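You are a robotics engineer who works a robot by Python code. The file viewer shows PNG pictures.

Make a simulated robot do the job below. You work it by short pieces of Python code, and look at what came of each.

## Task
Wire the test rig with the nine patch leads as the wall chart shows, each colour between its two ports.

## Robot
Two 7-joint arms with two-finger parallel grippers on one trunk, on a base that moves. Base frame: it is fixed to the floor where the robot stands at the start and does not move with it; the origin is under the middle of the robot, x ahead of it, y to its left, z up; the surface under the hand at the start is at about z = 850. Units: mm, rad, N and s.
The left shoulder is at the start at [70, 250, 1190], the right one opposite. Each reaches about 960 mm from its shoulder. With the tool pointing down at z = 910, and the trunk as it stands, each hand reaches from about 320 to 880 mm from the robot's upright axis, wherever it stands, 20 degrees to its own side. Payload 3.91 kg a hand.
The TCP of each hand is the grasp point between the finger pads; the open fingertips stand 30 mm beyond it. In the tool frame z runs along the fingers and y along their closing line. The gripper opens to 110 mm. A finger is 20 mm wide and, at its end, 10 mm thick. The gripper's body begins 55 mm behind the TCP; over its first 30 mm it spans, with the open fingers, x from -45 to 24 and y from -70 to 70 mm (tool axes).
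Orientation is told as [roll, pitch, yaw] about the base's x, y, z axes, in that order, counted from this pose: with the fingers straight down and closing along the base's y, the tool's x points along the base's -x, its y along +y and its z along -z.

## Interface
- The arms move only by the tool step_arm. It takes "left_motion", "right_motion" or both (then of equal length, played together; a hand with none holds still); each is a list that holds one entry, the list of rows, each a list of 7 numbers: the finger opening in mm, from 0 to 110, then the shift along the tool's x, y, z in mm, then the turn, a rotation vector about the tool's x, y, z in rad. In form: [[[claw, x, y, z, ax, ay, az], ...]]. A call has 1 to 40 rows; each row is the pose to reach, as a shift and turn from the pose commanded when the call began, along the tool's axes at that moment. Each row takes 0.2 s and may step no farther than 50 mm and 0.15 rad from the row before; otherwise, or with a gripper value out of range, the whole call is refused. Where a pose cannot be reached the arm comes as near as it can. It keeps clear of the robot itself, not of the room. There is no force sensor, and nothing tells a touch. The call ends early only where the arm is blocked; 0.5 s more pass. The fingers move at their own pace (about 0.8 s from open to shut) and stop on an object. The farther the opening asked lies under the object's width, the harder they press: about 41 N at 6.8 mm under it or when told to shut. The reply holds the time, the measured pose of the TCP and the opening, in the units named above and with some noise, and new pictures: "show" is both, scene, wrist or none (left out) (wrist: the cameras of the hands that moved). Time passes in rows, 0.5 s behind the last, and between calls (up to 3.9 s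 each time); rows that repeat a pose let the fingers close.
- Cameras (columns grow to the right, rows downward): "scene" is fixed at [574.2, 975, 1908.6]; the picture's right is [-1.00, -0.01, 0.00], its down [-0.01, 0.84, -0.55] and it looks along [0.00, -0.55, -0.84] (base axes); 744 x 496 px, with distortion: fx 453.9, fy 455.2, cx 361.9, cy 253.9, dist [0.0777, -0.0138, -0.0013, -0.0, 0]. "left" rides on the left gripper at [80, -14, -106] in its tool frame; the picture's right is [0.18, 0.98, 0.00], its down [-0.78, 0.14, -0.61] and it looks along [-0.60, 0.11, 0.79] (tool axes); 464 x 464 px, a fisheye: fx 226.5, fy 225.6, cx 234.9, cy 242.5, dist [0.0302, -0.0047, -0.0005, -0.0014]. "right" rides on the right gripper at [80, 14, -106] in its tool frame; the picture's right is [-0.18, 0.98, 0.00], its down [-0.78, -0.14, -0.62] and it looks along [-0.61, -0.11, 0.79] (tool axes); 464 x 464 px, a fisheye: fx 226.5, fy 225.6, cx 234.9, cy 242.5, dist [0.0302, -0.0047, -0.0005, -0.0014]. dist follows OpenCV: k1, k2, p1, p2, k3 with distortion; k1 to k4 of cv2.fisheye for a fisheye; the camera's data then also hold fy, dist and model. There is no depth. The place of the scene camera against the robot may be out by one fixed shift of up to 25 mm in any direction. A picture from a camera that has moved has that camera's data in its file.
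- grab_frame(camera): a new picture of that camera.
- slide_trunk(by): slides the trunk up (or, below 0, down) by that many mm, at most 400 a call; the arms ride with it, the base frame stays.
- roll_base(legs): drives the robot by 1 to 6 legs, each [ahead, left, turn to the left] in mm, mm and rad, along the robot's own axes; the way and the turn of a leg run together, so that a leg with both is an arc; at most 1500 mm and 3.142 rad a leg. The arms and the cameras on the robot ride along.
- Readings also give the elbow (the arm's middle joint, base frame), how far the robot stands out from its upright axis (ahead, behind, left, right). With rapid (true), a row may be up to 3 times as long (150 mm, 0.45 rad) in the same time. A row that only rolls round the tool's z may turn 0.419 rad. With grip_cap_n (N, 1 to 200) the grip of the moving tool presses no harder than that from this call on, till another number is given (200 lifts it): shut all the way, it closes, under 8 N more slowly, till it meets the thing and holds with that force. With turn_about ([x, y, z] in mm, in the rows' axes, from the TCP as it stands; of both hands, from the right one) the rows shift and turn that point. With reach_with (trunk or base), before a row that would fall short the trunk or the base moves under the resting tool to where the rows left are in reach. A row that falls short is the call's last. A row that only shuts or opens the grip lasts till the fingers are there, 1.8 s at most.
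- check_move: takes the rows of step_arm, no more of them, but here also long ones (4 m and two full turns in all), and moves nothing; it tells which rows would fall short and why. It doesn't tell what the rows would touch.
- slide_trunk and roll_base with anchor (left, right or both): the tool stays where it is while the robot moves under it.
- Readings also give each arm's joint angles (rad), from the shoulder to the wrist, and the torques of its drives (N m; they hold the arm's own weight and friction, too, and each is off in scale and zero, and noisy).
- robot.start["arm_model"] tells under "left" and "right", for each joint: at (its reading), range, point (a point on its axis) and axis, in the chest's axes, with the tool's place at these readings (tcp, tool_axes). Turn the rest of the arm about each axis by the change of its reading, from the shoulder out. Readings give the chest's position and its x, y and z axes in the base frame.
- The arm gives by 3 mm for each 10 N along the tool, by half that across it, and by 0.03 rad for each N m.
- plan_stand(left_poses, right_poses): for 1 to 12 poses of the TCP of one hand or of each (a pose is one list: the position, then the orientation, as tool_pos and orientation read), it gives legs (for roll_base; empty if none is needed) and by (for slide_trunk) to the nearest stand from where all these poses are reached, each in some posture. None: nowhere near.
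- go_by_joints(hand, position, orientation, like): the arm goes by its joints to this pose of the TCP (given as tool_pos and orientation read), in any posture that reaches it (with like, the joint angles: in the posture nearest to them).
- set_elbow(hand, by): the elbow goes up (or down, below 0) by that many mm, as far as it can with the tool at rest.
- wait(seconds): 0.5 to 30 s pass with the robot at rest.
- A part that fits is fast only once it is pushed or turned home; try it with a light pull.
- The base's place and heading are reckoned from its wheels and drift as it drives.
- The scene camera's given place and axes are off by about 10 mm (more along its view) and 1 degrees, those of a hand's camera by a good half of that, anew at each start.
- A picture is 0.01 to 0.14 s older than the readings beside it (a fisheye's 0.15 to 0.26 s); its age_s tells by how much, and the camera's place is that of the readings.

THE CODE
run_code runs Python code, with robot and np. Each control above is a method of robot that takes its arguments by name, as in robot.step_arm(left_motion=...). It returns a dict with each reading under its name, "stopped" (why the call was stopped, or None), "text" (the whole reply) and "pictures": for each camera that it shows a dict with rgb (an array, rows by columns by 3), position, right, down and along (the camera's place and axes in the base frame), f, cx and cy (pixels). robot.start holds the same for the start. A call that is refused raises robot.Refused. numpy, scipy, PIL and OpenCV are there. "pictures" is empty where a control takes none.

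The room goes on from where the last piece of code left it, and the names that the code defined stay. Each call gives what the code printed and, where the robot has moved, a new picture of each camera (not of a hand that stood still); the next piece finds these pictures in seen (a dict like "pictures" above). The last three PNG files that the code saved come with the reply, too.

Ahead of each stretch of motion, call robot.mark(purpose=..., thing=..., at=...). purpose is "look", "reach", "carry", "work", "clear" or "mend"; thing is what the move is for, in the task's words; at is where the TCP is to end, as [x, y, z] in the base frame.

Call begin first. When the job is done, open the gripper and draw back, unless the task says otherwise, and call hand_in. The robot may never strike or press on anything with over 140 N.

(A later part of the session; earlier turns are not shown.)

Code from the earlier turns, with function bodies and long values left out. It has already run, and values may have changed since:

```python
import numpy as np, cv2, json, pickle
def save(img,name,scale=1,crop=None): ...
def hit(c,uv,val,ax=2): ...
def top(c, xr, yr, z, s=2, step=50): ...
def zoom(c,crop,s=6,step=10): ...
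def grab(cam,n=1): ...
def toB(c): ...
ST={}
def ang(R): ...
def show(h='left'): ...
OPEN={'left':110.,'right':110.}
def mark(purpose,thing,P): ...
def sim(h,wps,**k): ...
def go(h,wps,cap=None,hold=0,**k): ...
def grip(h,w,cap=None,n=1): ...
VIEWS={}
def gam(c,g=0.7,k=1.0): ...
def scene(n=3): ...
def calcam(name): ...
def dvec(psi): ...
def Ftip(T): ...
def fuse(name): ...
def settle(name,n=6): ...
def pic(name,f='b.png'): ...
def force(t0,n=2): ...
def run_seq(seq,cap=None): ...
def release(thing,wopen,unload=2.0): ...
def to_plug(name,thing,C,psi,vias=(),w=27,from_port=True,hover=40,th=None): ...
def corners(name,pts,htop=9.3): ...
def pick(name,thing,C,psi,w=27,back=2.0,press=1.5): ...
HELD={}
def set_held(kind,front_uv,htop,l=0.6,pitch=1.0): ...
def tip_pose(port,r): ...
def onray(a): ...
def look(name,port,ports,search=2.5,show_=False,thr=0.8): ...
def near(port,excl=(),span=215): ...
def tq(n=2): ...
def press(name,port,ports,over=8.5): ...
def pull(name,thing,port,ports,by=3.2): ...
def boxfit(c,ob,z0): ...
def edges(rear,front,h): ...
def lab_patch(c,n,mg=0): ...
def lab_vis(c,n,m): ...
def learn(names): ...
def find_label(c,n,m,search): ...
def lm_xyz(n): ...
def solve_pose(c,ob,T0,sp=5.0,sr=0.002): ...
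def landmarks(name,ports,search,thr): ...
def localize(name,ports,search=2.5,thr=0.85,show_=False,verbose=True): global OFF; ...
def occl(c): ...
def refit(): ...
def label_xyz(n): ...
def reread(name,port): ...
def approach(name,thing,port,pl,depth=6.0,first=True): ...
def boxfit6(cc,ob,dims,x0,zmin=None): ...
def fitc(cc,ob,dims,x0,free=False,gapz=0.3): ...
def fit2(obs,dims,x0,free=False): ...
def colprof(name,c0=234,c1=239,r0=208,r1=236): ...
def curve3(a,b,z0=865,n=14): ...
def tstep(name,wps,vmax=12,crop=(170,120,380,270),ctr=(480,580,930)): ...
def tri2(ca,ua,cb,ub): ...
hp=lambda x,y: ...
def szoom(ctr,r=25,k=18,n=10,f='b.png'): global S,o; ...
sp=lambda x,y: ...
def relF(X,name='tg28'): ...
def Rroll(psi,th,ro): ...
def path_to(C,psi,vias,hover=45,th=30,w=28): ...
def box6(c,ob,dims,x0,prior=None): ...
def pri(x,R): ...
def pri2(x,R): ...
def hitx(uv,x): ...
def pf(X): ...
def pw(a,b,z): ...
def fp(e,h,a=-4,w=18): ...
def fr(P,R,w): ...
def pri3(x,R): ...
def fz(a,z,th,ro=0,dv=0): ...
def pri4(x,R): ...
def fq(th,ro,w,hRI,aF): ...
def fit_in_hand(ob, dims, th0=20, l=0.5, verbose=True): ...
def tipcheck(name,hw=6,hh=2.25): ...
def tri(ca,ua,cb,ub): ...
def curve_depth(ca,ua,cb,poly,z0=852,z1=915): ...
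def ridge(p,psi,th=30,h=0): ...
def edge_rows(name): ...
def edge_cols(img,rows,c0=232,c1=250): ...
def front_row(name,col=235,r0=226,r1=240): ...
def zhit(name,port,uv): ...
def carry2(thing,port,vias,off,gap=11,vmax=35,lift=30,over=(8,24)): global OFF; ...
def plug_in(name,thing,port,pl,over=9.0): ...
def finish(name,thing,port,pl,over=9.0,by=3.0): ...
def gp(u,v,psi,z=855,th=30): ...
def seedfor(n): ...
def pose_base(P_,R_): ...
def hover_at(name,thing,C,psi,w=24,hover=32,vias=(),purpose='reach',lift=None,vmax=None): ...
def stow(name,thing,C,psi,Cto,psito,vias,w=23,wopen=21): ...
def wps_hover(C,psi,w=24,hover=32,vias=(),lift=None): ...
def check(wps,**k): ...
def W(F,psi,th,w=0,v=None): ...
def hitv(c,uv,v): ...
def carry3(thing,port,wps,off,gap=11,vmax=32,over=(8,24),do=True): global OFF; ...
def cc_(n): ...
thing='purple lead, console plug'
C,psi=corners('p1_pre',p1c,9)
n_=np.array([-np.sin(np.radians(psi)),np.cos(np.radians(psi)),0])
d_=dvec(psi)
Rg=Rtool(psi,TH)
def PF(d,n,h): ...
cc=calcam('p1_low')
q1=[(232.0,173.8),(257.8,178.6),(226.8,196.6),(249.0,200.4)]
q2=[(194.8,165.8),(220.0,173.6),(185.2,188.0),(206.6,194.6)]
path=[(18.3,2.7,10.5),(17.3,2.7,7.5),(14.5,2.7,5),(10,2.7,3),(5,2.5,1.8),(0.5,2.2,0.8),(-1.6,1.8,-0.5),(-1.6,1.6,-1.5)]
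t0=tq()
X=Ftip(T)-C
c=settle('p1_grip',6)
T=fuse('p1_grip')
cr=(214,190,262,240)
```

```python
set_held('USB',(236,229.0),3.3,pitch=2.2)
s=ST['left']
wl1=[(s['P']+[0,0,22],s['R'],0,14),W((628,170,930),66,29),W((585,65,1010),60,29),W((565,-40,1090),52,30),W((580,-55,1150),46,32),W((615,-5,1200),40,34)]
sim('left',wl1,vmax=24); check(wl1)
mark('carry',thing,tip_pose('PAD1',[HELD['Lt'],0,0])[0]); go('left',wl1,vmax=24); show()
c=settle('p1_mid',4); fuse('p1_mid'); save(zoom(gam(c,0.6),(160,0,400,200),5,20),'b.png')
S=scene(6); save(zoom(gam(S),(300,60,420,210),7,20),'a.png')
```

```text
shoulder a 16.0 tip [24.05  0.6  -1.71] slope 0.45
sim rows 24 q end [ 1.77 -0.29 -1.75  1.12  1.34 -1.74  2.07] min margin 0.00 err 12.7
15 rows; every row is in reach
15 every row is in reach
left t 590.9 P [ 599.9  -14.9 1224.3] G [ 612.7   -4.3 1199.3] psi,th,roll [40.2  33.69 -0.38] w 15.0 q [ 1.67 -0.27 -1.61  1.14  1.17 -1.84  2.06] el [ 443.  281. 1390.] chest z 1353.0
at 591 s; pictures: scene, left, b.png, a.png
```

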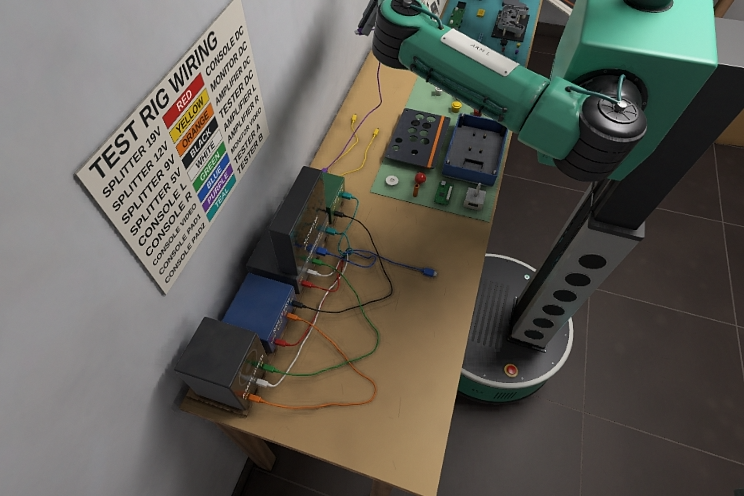

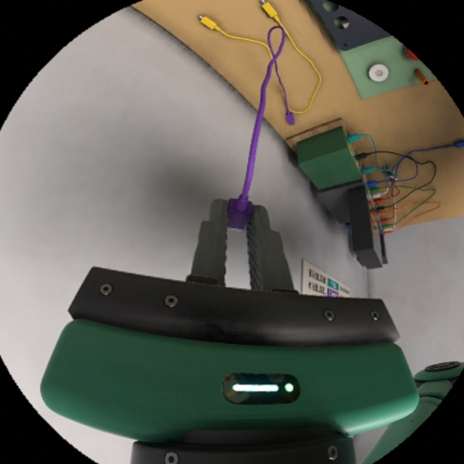

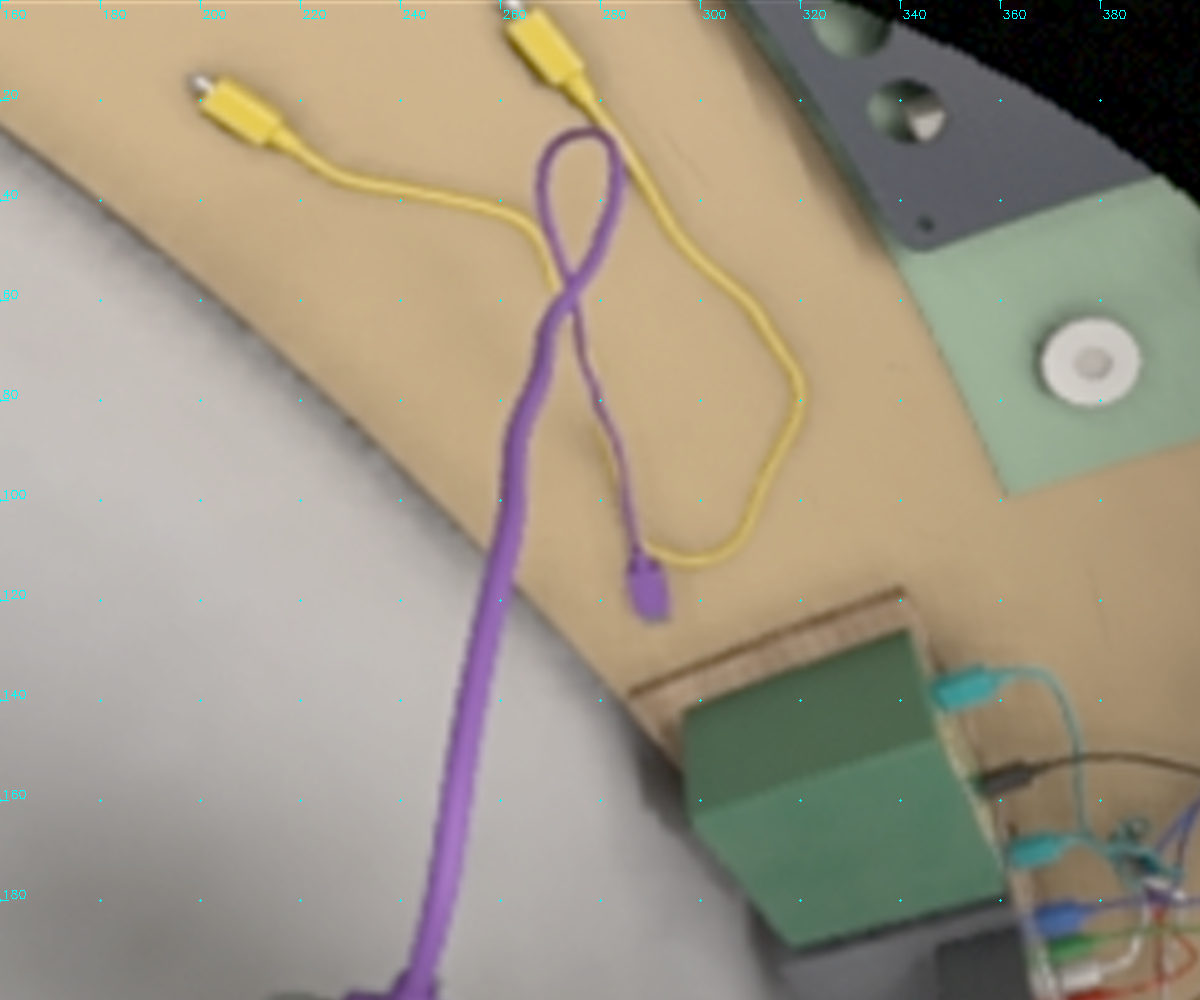

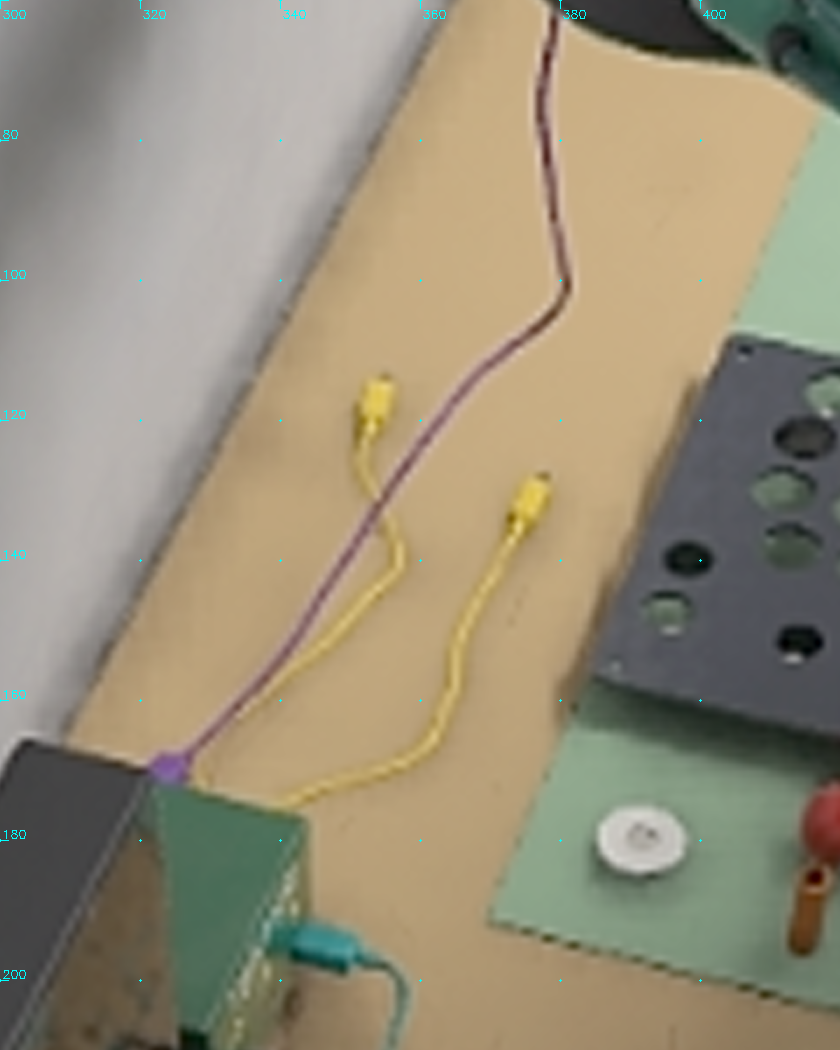

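```python
a=VIEWS['p1_mid']['rgb'][206:236,234:239].astype(float).mean(1); print((a[:,2]-a[:,1]).round(0),a[:,2].round(0),sep='\n')
th=HELD['th']
wc=[W((590,100,1180),25,34),W((545,250,1110),8,33),W((520,380,1020),0,th),W((535,440,965),0,th)]
carry3(thing,'PAD1',wc,(4.5,-4.2,-0.5),gap=8,over=(3,32),vmax=28)
pl=near('PAD1'); print(pl)
r=look('p1_a','PAD1',pl,5,True); pic('p1_a')
```

```text
[42. 43. 42. 40. 37. 34. 31. 29. 27. 26. 26. 25. 24. 25. 25. 25. 25. 26. 26. 27. 25. 22. 15.  8.  1. -1. -1. -1. -1. -1.]
[ 67.  69.  67.  63.  59.  59.  57.  56.  58.  60.  60.  61.  60.  60.  62.  63.  64.  65.  66.  68.  66.  68.  89. 107. 102.  94.  93.  93.  94.  94.]
sim rows 26 q end [ 0.91  1.03 -1.56  1.97  0.43 -0.99  1.34] min margin 0.16 err 0.0
left t 597.0 P [531.7 453.1 915.3] G [547.5 453.2 889.8] psi,th,roll [ 0.32 31.91  0.15] w 15.0 q [ 1.32  0.96 -2.07  1.97  0.42 -0.91  1.61] el [ 303.  730. 1285.] chest z 1356.0
['tA']
p1_a n 8 median 0.06 max 0.12 [] OFF [ 5.2 -4.7 -0.1] drot [ 0.0009 -0.      0.0038]
  tip [-5.87  0.79  4.07] off ray [0.79 1.43] ang [ 0.12 32.    0.19] w 15.0
at 597 s; pictures: scene, left, ports.png, b.png
```

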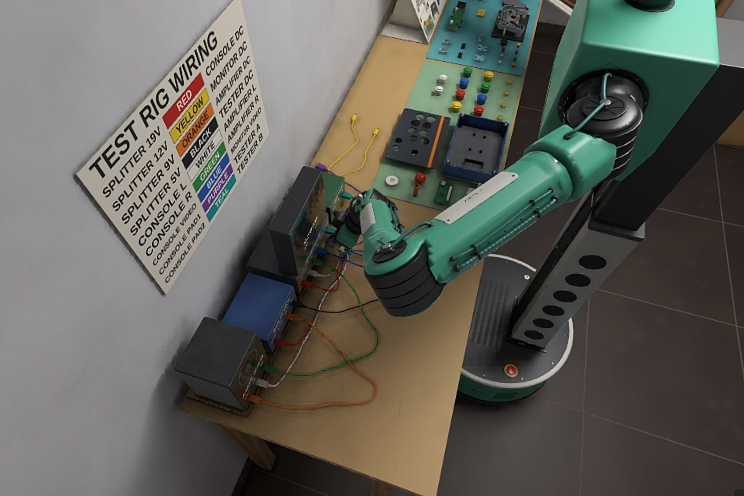

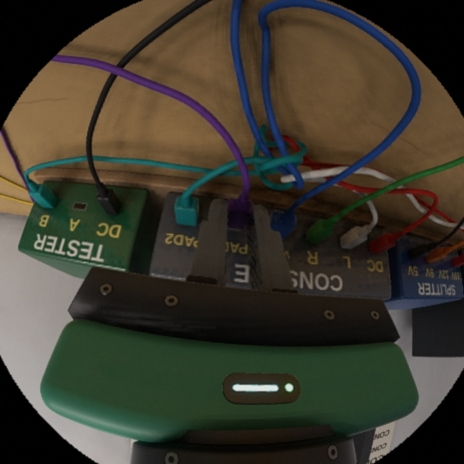

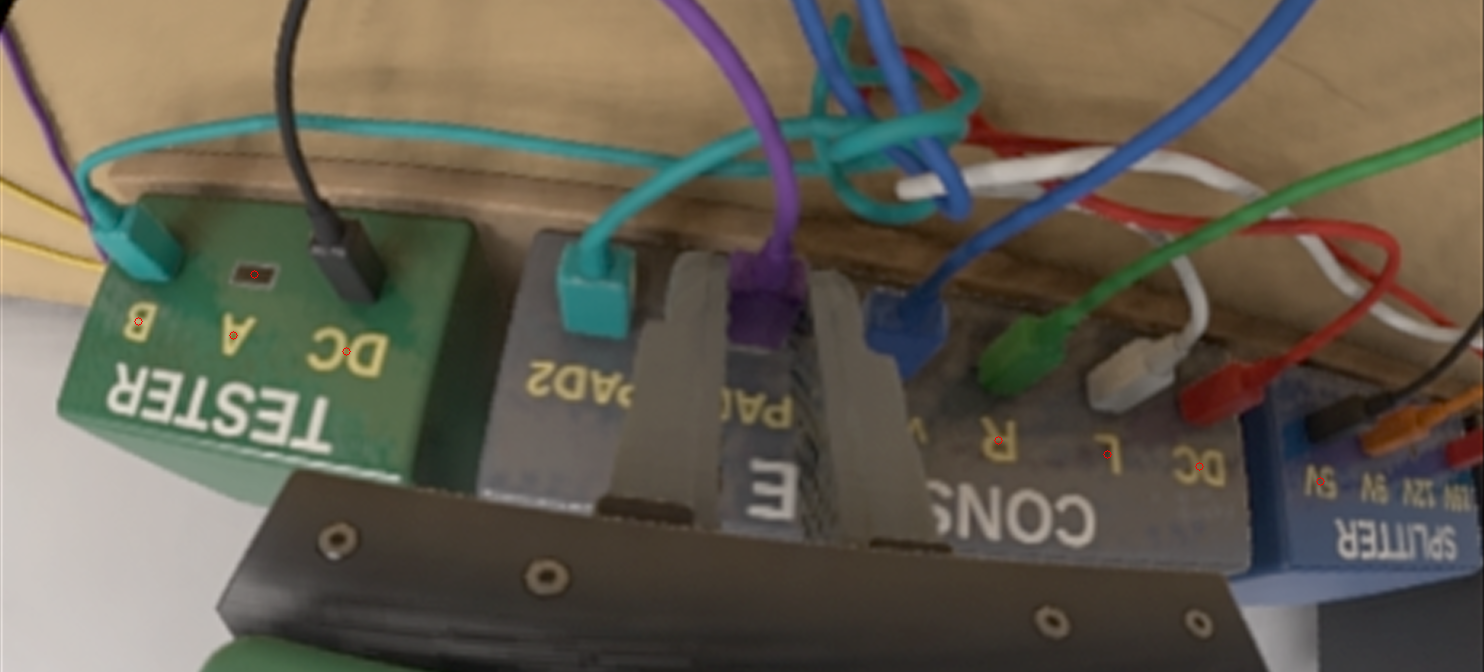

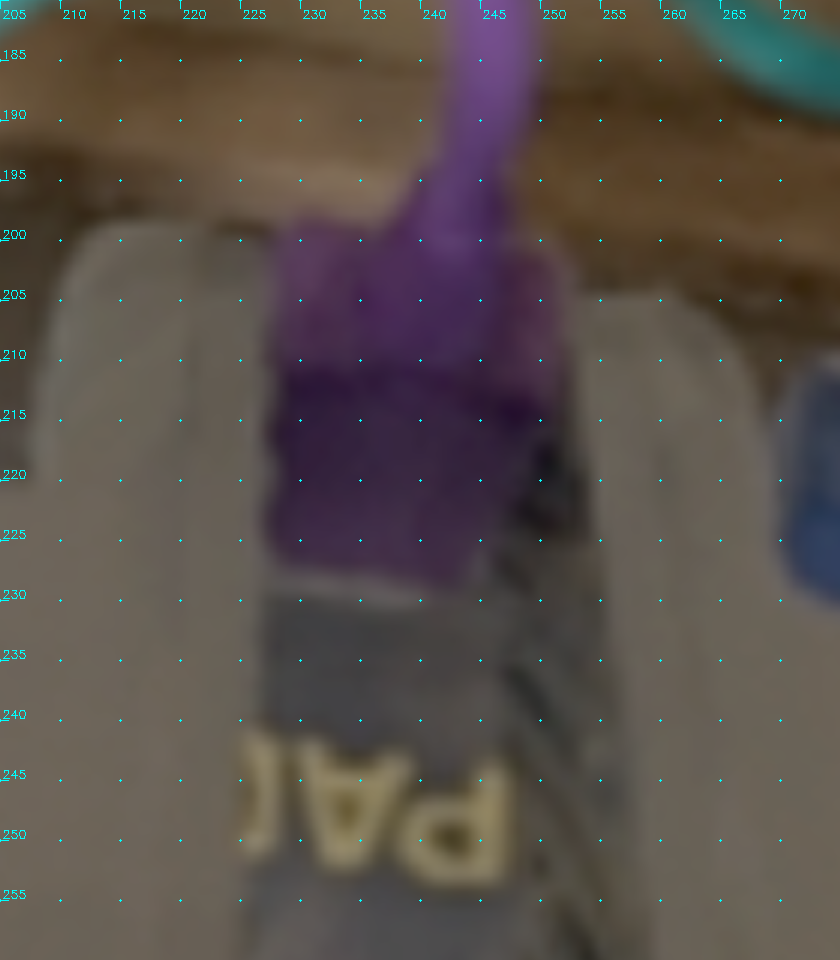

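```python
a=VIEWS['p1_a']['rgb'][206:236,234:239].astype(float).mean(1); print((a[:,2]-a[:,1]).round(0),a[:,1].round(0),sep='\n')
set_held('USB',(236,228.2),3.3,pitch=1.5); reread('p1_a','PAD1')
plug_in('p1',thing,'PAD1',pl)
```

```text
[25. 24. 23. 20. 18. 17. 17. 16. 16. 15. 15. 15. 15. 15. 15. 15. 15. 16. 16. 16. 15. 13.  7.  2.  0. -1.  0.  1.  1.  1.]
[12. 13. 13. 12. 11.  8.  7.  8.  9. 10. 10. 10. 10. 11. 11. 12. 13. 14. 15. 15. 16. 18. 28. 40. 41. 31. 26. 25. 25. 27.]
shoulder a 14.7 tip [22.71  0.6  -1.61] slope 0.47
[-7.21  0.78  4.12] [ 0.12 32.    0.19]
p1_b n 8 median 0.06 max 0.09 [] OFF [ 5.3 -3.7 -0.3] drot [ 0.0005 -0.0002  0.0035]
  tip [-2.65  0.82  0.72] off ray [ 0.82 -0.52] ang [ 0.15 31.88  0.2 ] w 15.0
p1_b0 n 8 median 0.06 max 0.11 [] OFF [ 4.4 -4.  -0.1] drot [-0.0002 -0.0002  0.0031]
  tip [-2.33  0.43  0.82] off ray [ 0.43 -0.27] ang [ 0.23 31.62  0.25] w 15.0
p1_c n 8 median 0.05 max 0.07 [] OFF [ 4.9 -4.3 -0.5] drot [-0.0007  0.0001  0.0039]
  tip [ 2.16 -0.33  0.66] off ray [-0.33  1.67] ang [ 0.16 31.44  0.18] w 15.0
  force [ 8.  -0.2 -2.8]
p1_d n 8 median 0.06 max 0.11 [] OFF [ 5.2 -4.4 -1. ] drot [-0.0003  0.0002  0.0023]
  tip [ 6.86 -0.33  0.6 ] off ray [-0.33  3.81] ang [ 0.16 30.97  0.33] w 15.0
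  expected home 6.6 force [18.1 -1.8 -3.9]
p1_e n 8 median 0.06 max 0.10 [] OFF [ 5.5 -4.7 -1. ] drot [0.0004 0.0002 0.0029]
  tip [ 6.76 -0.28  0.73] off ray [-0.28  3.89] ang [ 0.12 32.08  0.26] w 15.0
  moved by -0.10 force [-5.9 -0.5  1.8]
HOLDS
True {'ampDC', '9V', 'ampR', 'conL', '19V', 'tDC', 'PAD1', 'conR', 'PAD2', 'conV', 'tB', 'ampL', '5V', 'conDC'}
at 604 s; pictures: scene, left, b.png
```

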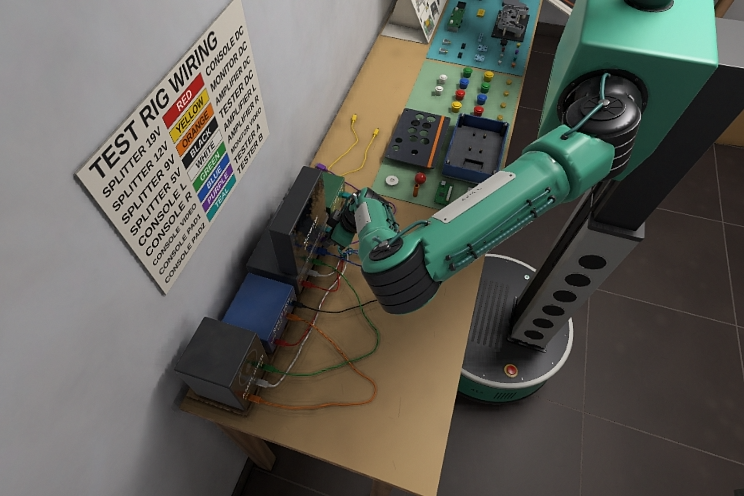

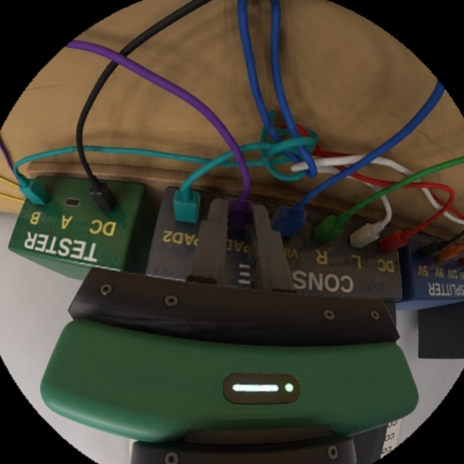

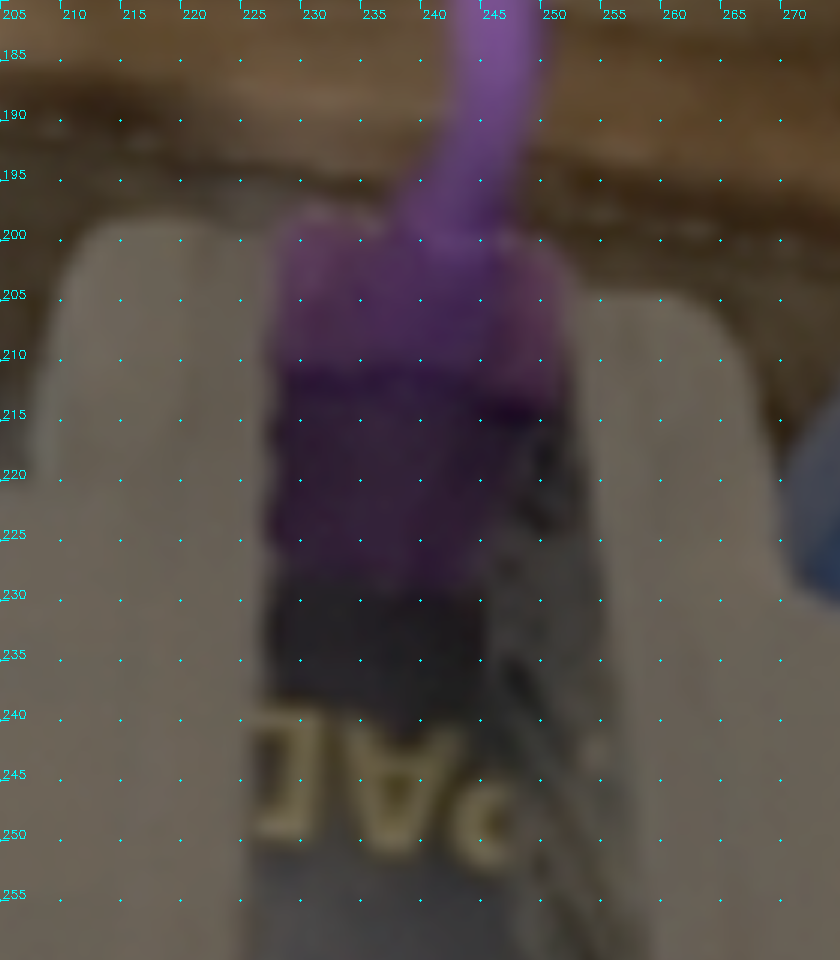

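```python
print(zhit('p1_e','PAD1',(235,228.2)))
S=scene(12); save(zoom(gam(S),(300,145,380,215),13,10),'a.png')
save(top(gam(S),(460,730),(60,340),856,3.6,20),'b.png')
cR=toB(grab('right',4)[0]); save(zoom(gam(cR,0.6),(120,180,200,280),10,10),'c.png')
```

```text
[0.   0.83 4.83]
at 604 s; pictures: a.png, b.png, c.png
```

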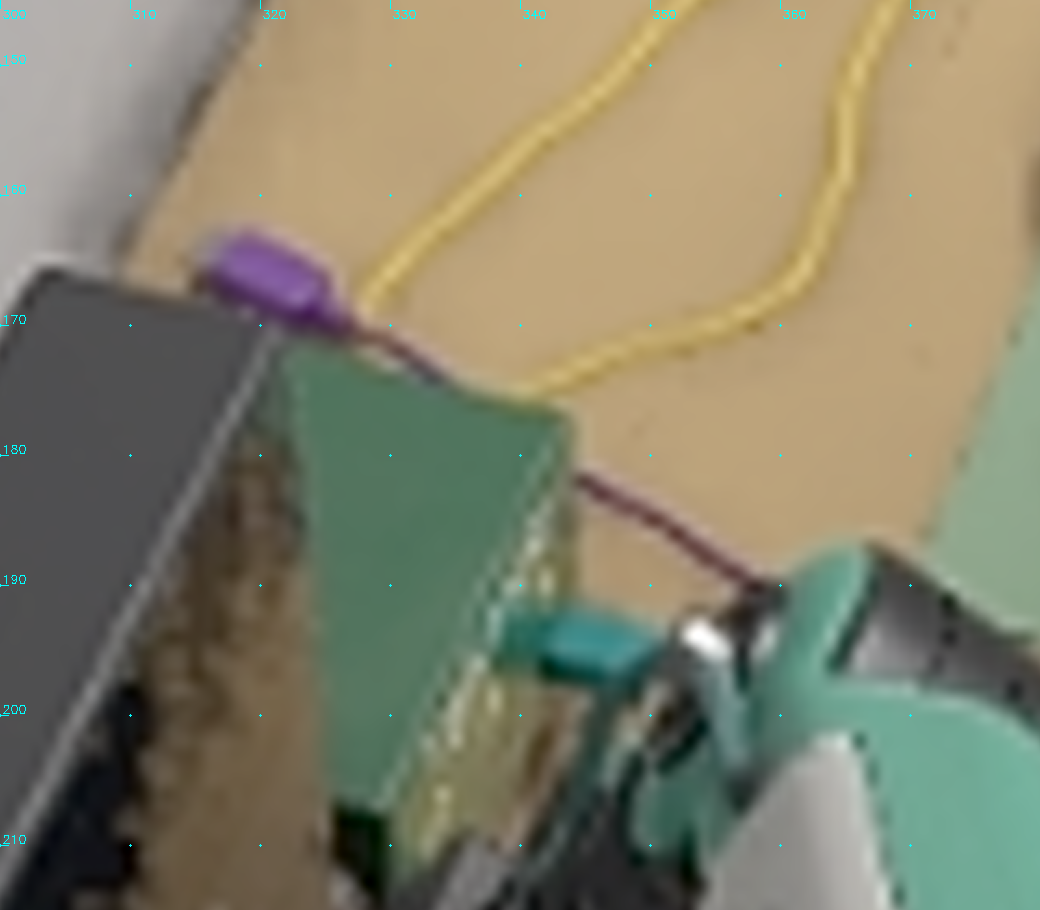

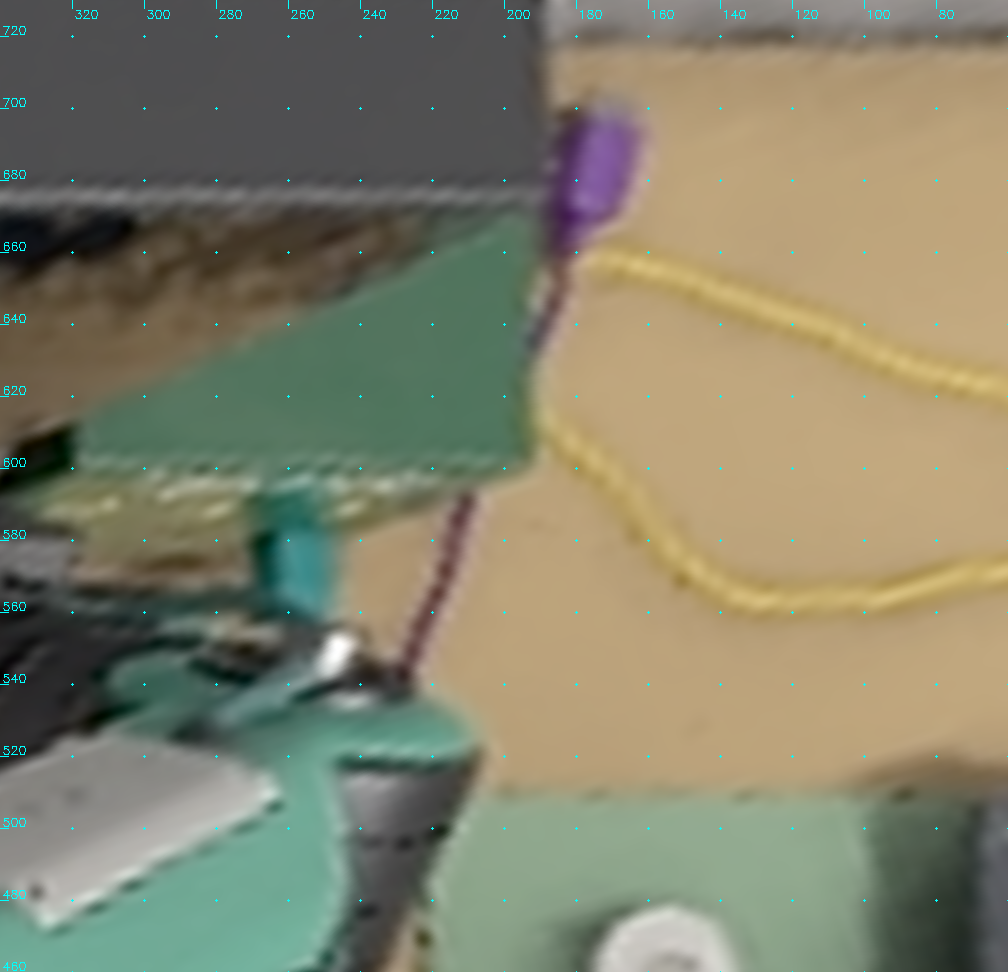

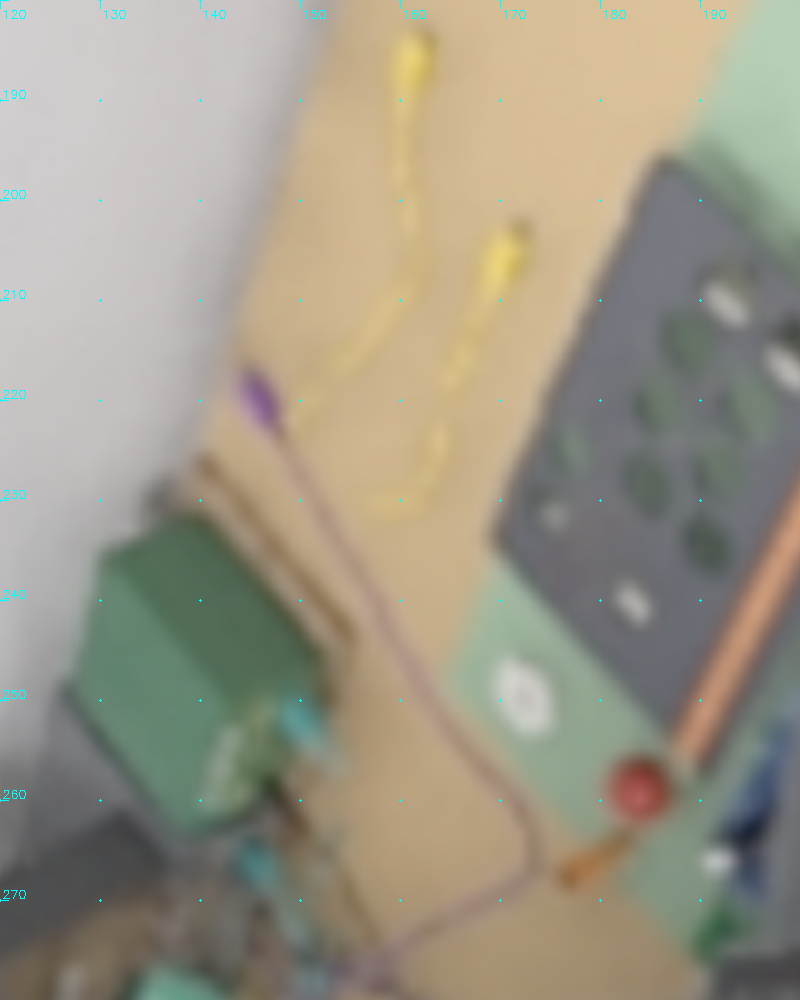

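```python
release(thing,24)
thing='purple lead, tester plug'
to_plug('p2',thing,(682,182),-18,vias=[((530,330,965),-5),((595,190,955),-15)],w=26,hover=34)
save(zoom(gam(VIEWS['p2_pre'],0.6),(180,110,300,230),9,10),'b.png')
```

```text
sim rows 14 q end [ 1.05  0.36 -1.52  1.41  0.68 -1.02  0.96] min margin 0.42 err 0.0
left t 609.1 P [664.7 186.1 913.8] G [679.1 181.5 887.9] psi,th,roll [-18.16  30.14   0.1 ] w 25.3 q [ 1.33  0.31 -1.96  1.43  0.82 -0.83  1.24] el [ 445.  517. 1257.] chest z 1354.0
at 610 s; pictures: scene, left, b.png
```

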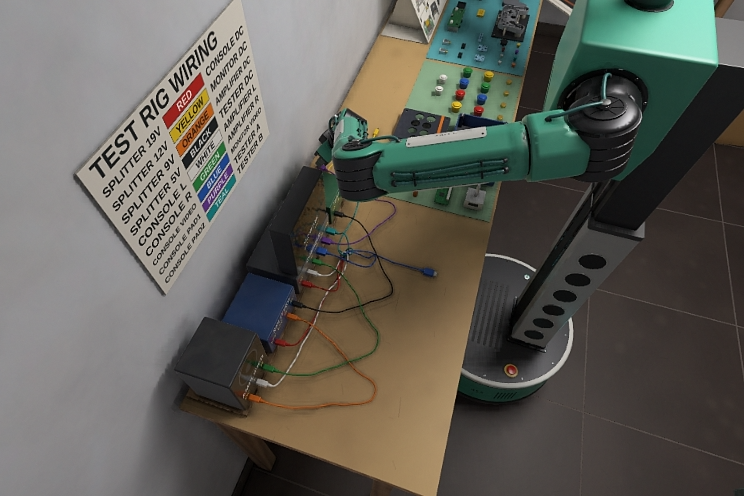

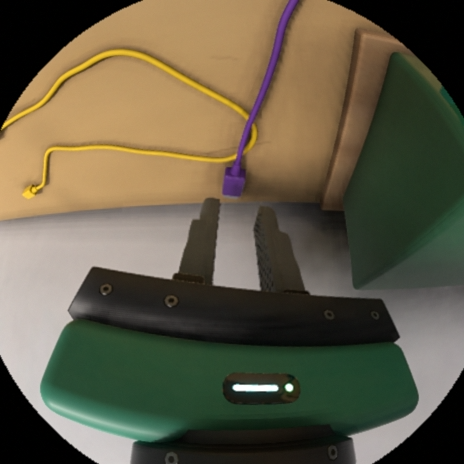

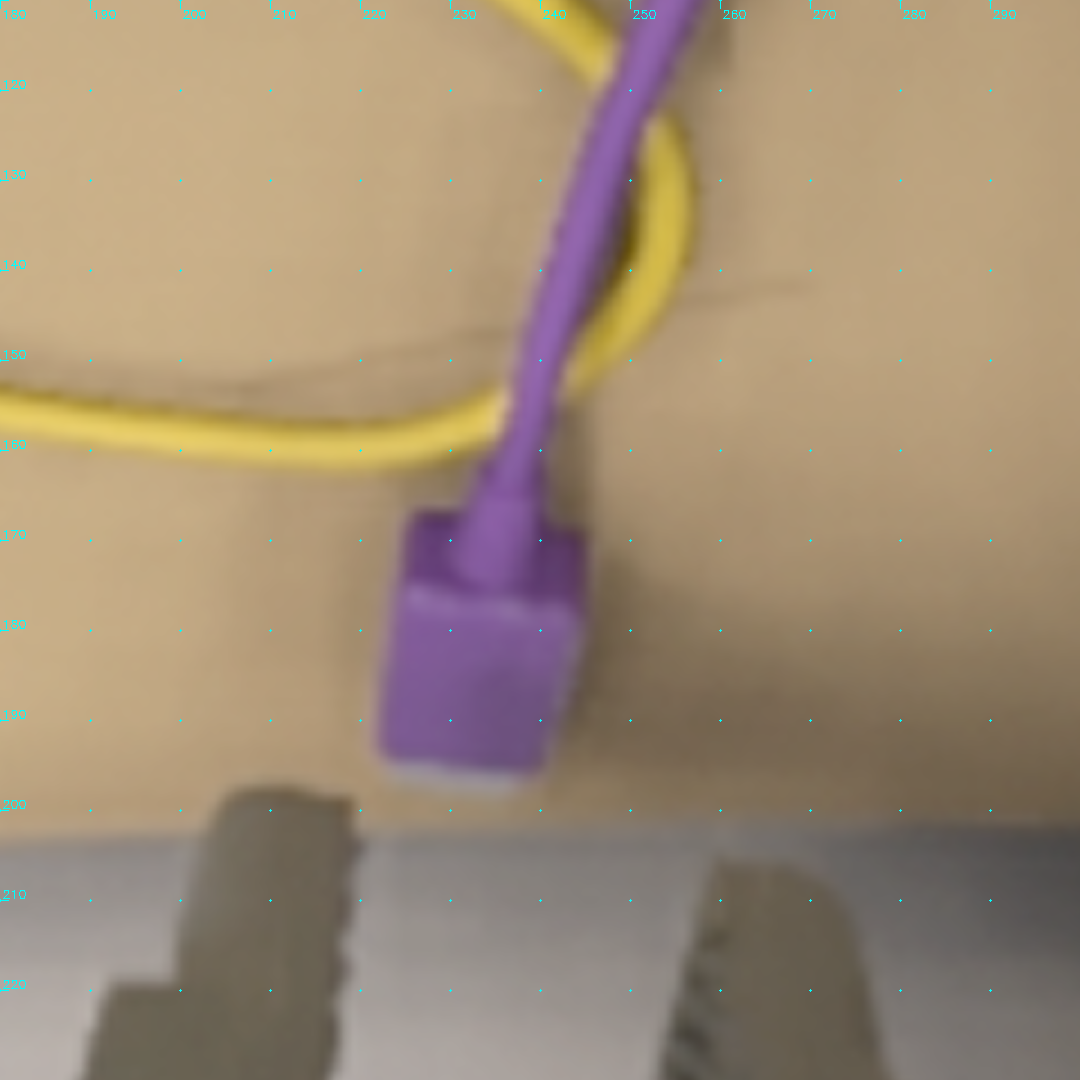

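```python
C,psi=corners('p2_pre',[(224.2,175.2),(245.4,178.4),(221.6,194.0),(240.4,196.4)],9)
X=hit(calcam('p2_pre'),[(210,161.5),(220,162),(230,160)],852); print(((X-C)@dvec(psi)).round(1))
pick('p2',thing,C,psi,w=25)
a=VIEWS['p2_grip']['rgb'][206:236,234:239].astype(float).mean(1); print((a[:,2]-a[:,1]).round(0),a[:,1].round(0),sep='\n')
```

```text
C [685.  175.1 859. ] psi -16.4 L 24.8 W 15.7 15.7
[-17.6 -18.5 -22.1]
left t 611.1 P [669.3 181.5 881.6] G [683.7 177.1 855.6] psi,th,roll [-16.84  30.08   0.1 ] w 25.4 q [ 1.28  0.27 -1.97  1.34  0.8  -0.79  1.26] el [ 440.  501. 1234.] chest z 1353.0
F cmd [683.08 175.65 853.5 ] F meas [682.95 176.13 855.2 ] [-16.76  30.09   0.11] [22.29  1.71  7.96  0.86 -0.13 -0.06  0.1 ]
grip [683.03 176.25 855.17] [-16.8   30.07   0.02] w 14.6
[24. 24. 24. 23. 21. 19. 17. 17. 19. 21. 24. 25. 25. 24. 24. 24. 26. 27. 28. 29. 30. 31. 31. 28. 20. 10.  1. -3. -4. -5.]
[ 18.  18.  17.  18.  18.  16.  12.  12.  17.  25.  33.  35.  35.  35.  34.  36.  37.  37.  38.  39.  40.  41.  41.  41.  56.  93. 100.  95.  91.  93.]
at 612 s; pictures: scene, left, a.png
```

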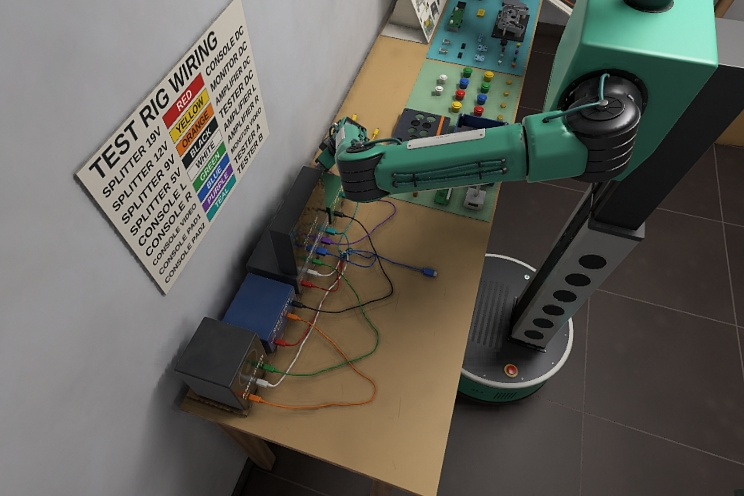

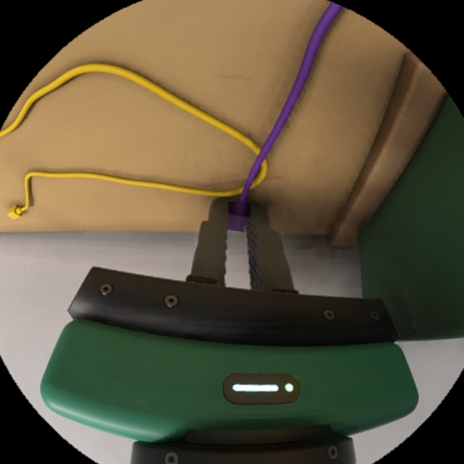

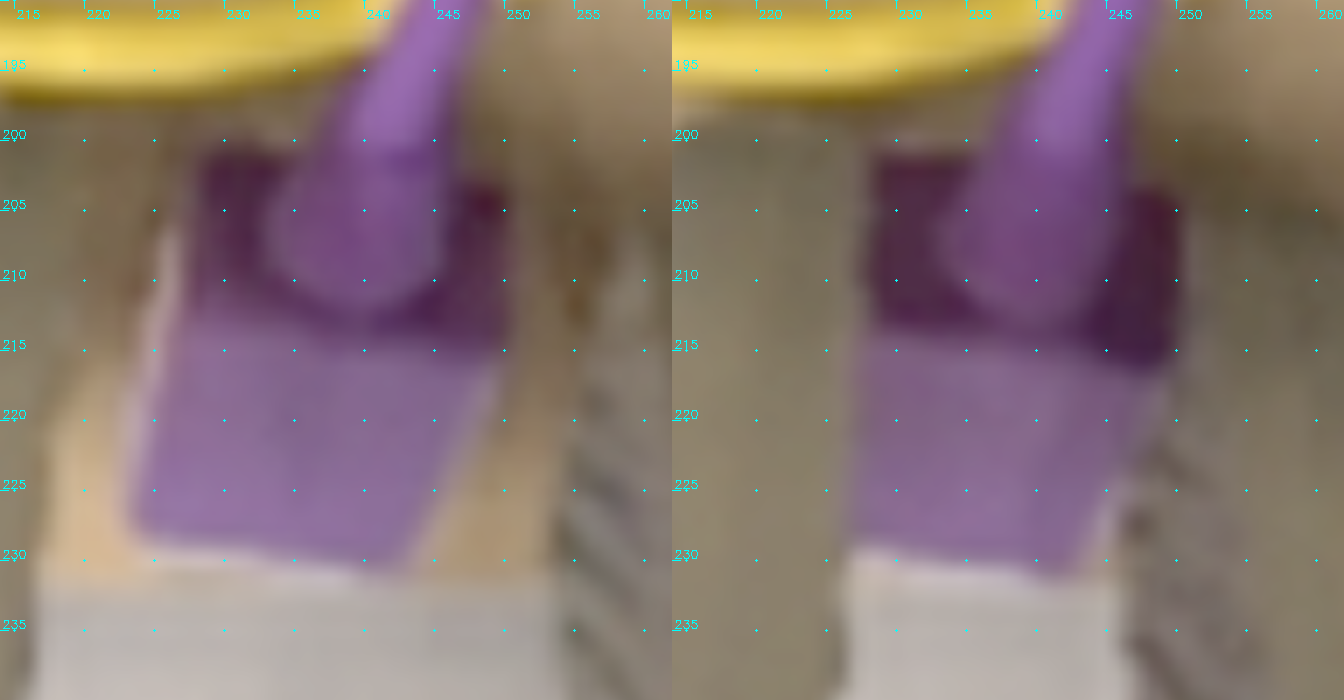

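```python
set_held('USB',(236,230.3),3.5,pitch=1.8)
fuse('p2_grip')
carry2(thing,'tA',[((660,195,955),-14),((590,265,1020),-6),((545,315,1000),0)],(5.3,-8.5,-0.3),gap=8,over=(3,32),vmax=28,lift=25)
pl=near('tA'); print(pl)
r=look('p2_a','tA',pl,5,True); pic('p2_a')
```

```text
shoulder a 17.9 tip [25.85  0.6  -1.45] slope 0.45
sim rows 19 q end [ 0.88  0.73 -1.51  1.94  0.38 -1.26  1.42] min margin 0.42 err 0.0
left t 616.3 P [528.2 318.7 913.7] G [543.9 319.1 888.1] psi,th,roll [ 0.58 31.57  0.39] w 14.7 q [ 1.3   0.65 -2.04  1.96  0.47 -1.14  1.78] el [ 383.  644. 1254.] chest z 1352.0
[]
p2_a n 4 median 0.05 max 0.08 [] OFF [ 5.3 -8.   0.4] drot [-0.0018 -0.      0.0006]
  tip [-9.37 -1.05  2.76] off ray [-1.05 -1.46] ang [ 0.19 31.58  0.22] w 14.7
at 617 s; pictures: scene, left, ports.png, b.png
```

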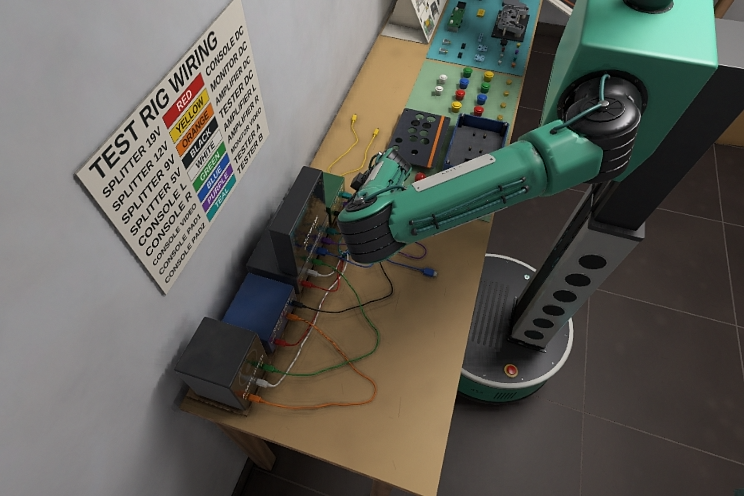

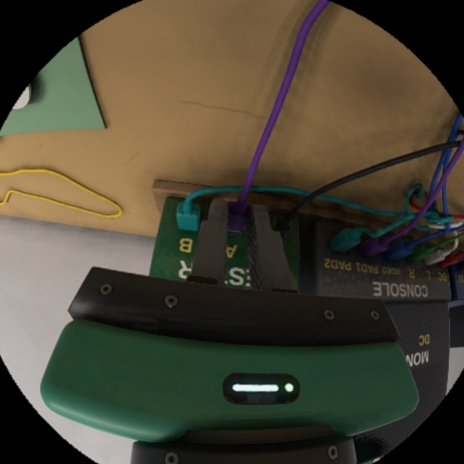

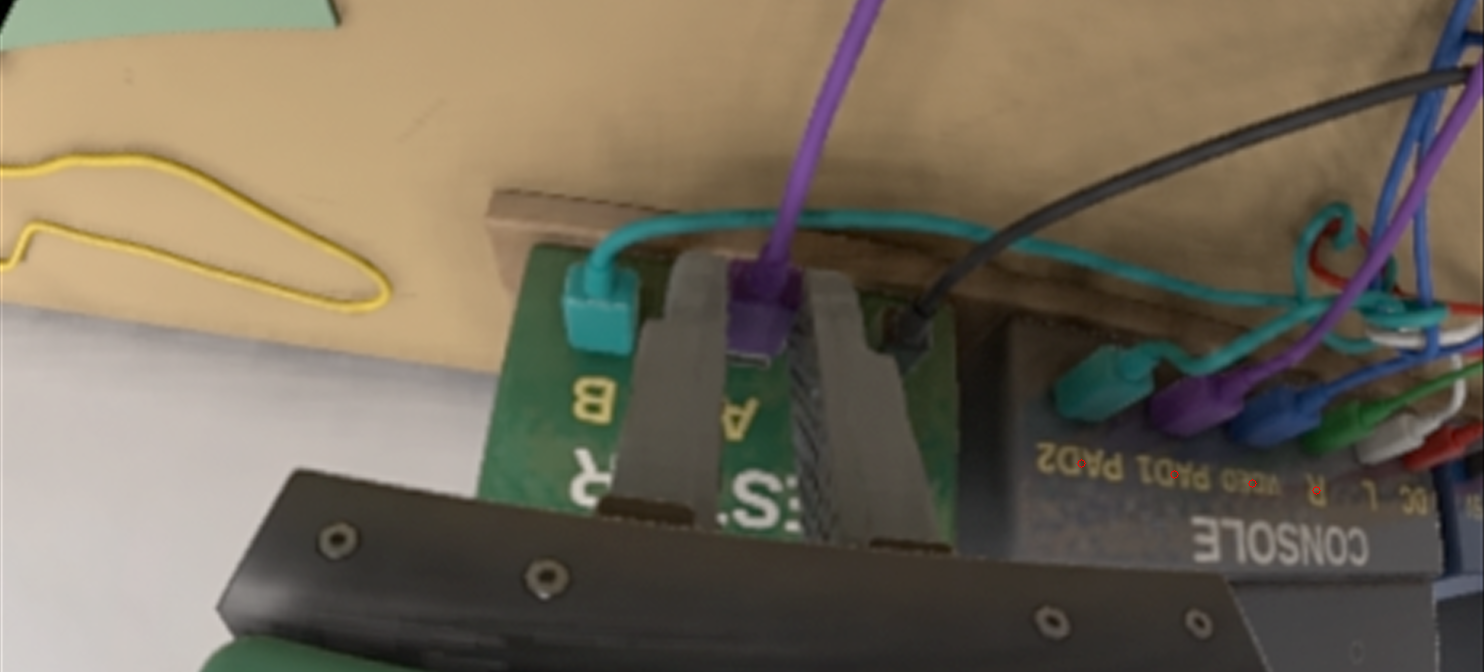

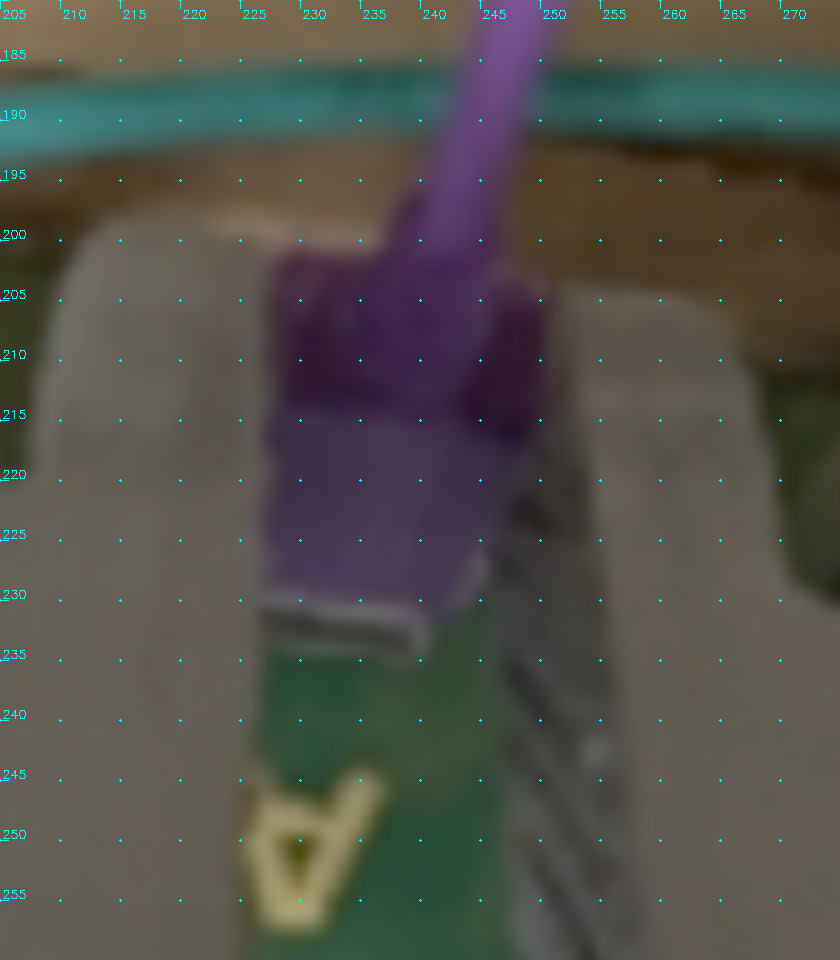

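```python
plug_in('p2',thing,'tA',pl)
```

```text
p2_b n 4 median 0.06 max 0.09 [] OFF [ 4.8 -7.7 -0.6] drot [-0.002   0.      0.0006]
  tip [-2.81  0.18  0.26] off ray [ 0.18 -1.  ] ang [ 0.14 31.51  0.24] w 14.7
p2_b0 n 4 median 0.07 max 0.12 [] OFF [ 4.8 -8.3 -0.4] drot [-0.0014 -0.      0.0005]
  tip [-2.54  0.82  0.39] off ray [ 0.82 -0.76] ang [ 0.11 31.23  0.18] w 14.7
p2_b1 n 4 median 0.05 max 0.06 [] OFF [ 4.3 -8.  -0.5] drot [-0.0014 -0.      0.0006]
  tip [-1.77  0.24  0.49] off ray [ 0.24 -0.3 ] ang [ 0.19 31.14  0.22] w 14.7
p2_c n 4 median 0.07 max 0.10 [] OFF [ 5.4 -7.5  0.5] drot [-0.0018 -0.      0.0009]
  tip [ 3.85 -0.42  0.5 ] off ray [-0.42  2.24] ang [ 0.11 31.15  0.17] w 14.7
  force [ 4.8 -0.1 -2.2]
p2_d n 4 median 0.05 max 0.08 [] OFF [ 5.1 -7.3  1. ] drot [-0.0011 -0.      0.0007]
  tip [ 5.97 -0.68  0.44] off ray [-0.68  3.13] ang [ 0.11 30.17  0.34] w 14.7
  expected home 6.9 force [18.1 -1.9 -2. ]
p2_e n 4 median 0.04 max 0.05 [] OFF [ 5.  -7.6 -0.4] drot [-0.0014  0.      0.0006]
  tip [ 5.83 -0.66  0.46] off ray [-0.66  3.08] ang [ 0.16 31.43  0.29] w 14.7
  moved by -0.14 force [-5.3 -0.9  1. ]
HOLDS
True {'ampDC', '9V', 'ampR', 'conL', '19V', 'tDC', 'PAD1', 'conR', 'PAD2', 'conV', 'tA', 'tB', 'ampL', '5V', 'conDC'}
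at 625 s; pictures: scene, left, b.png
```

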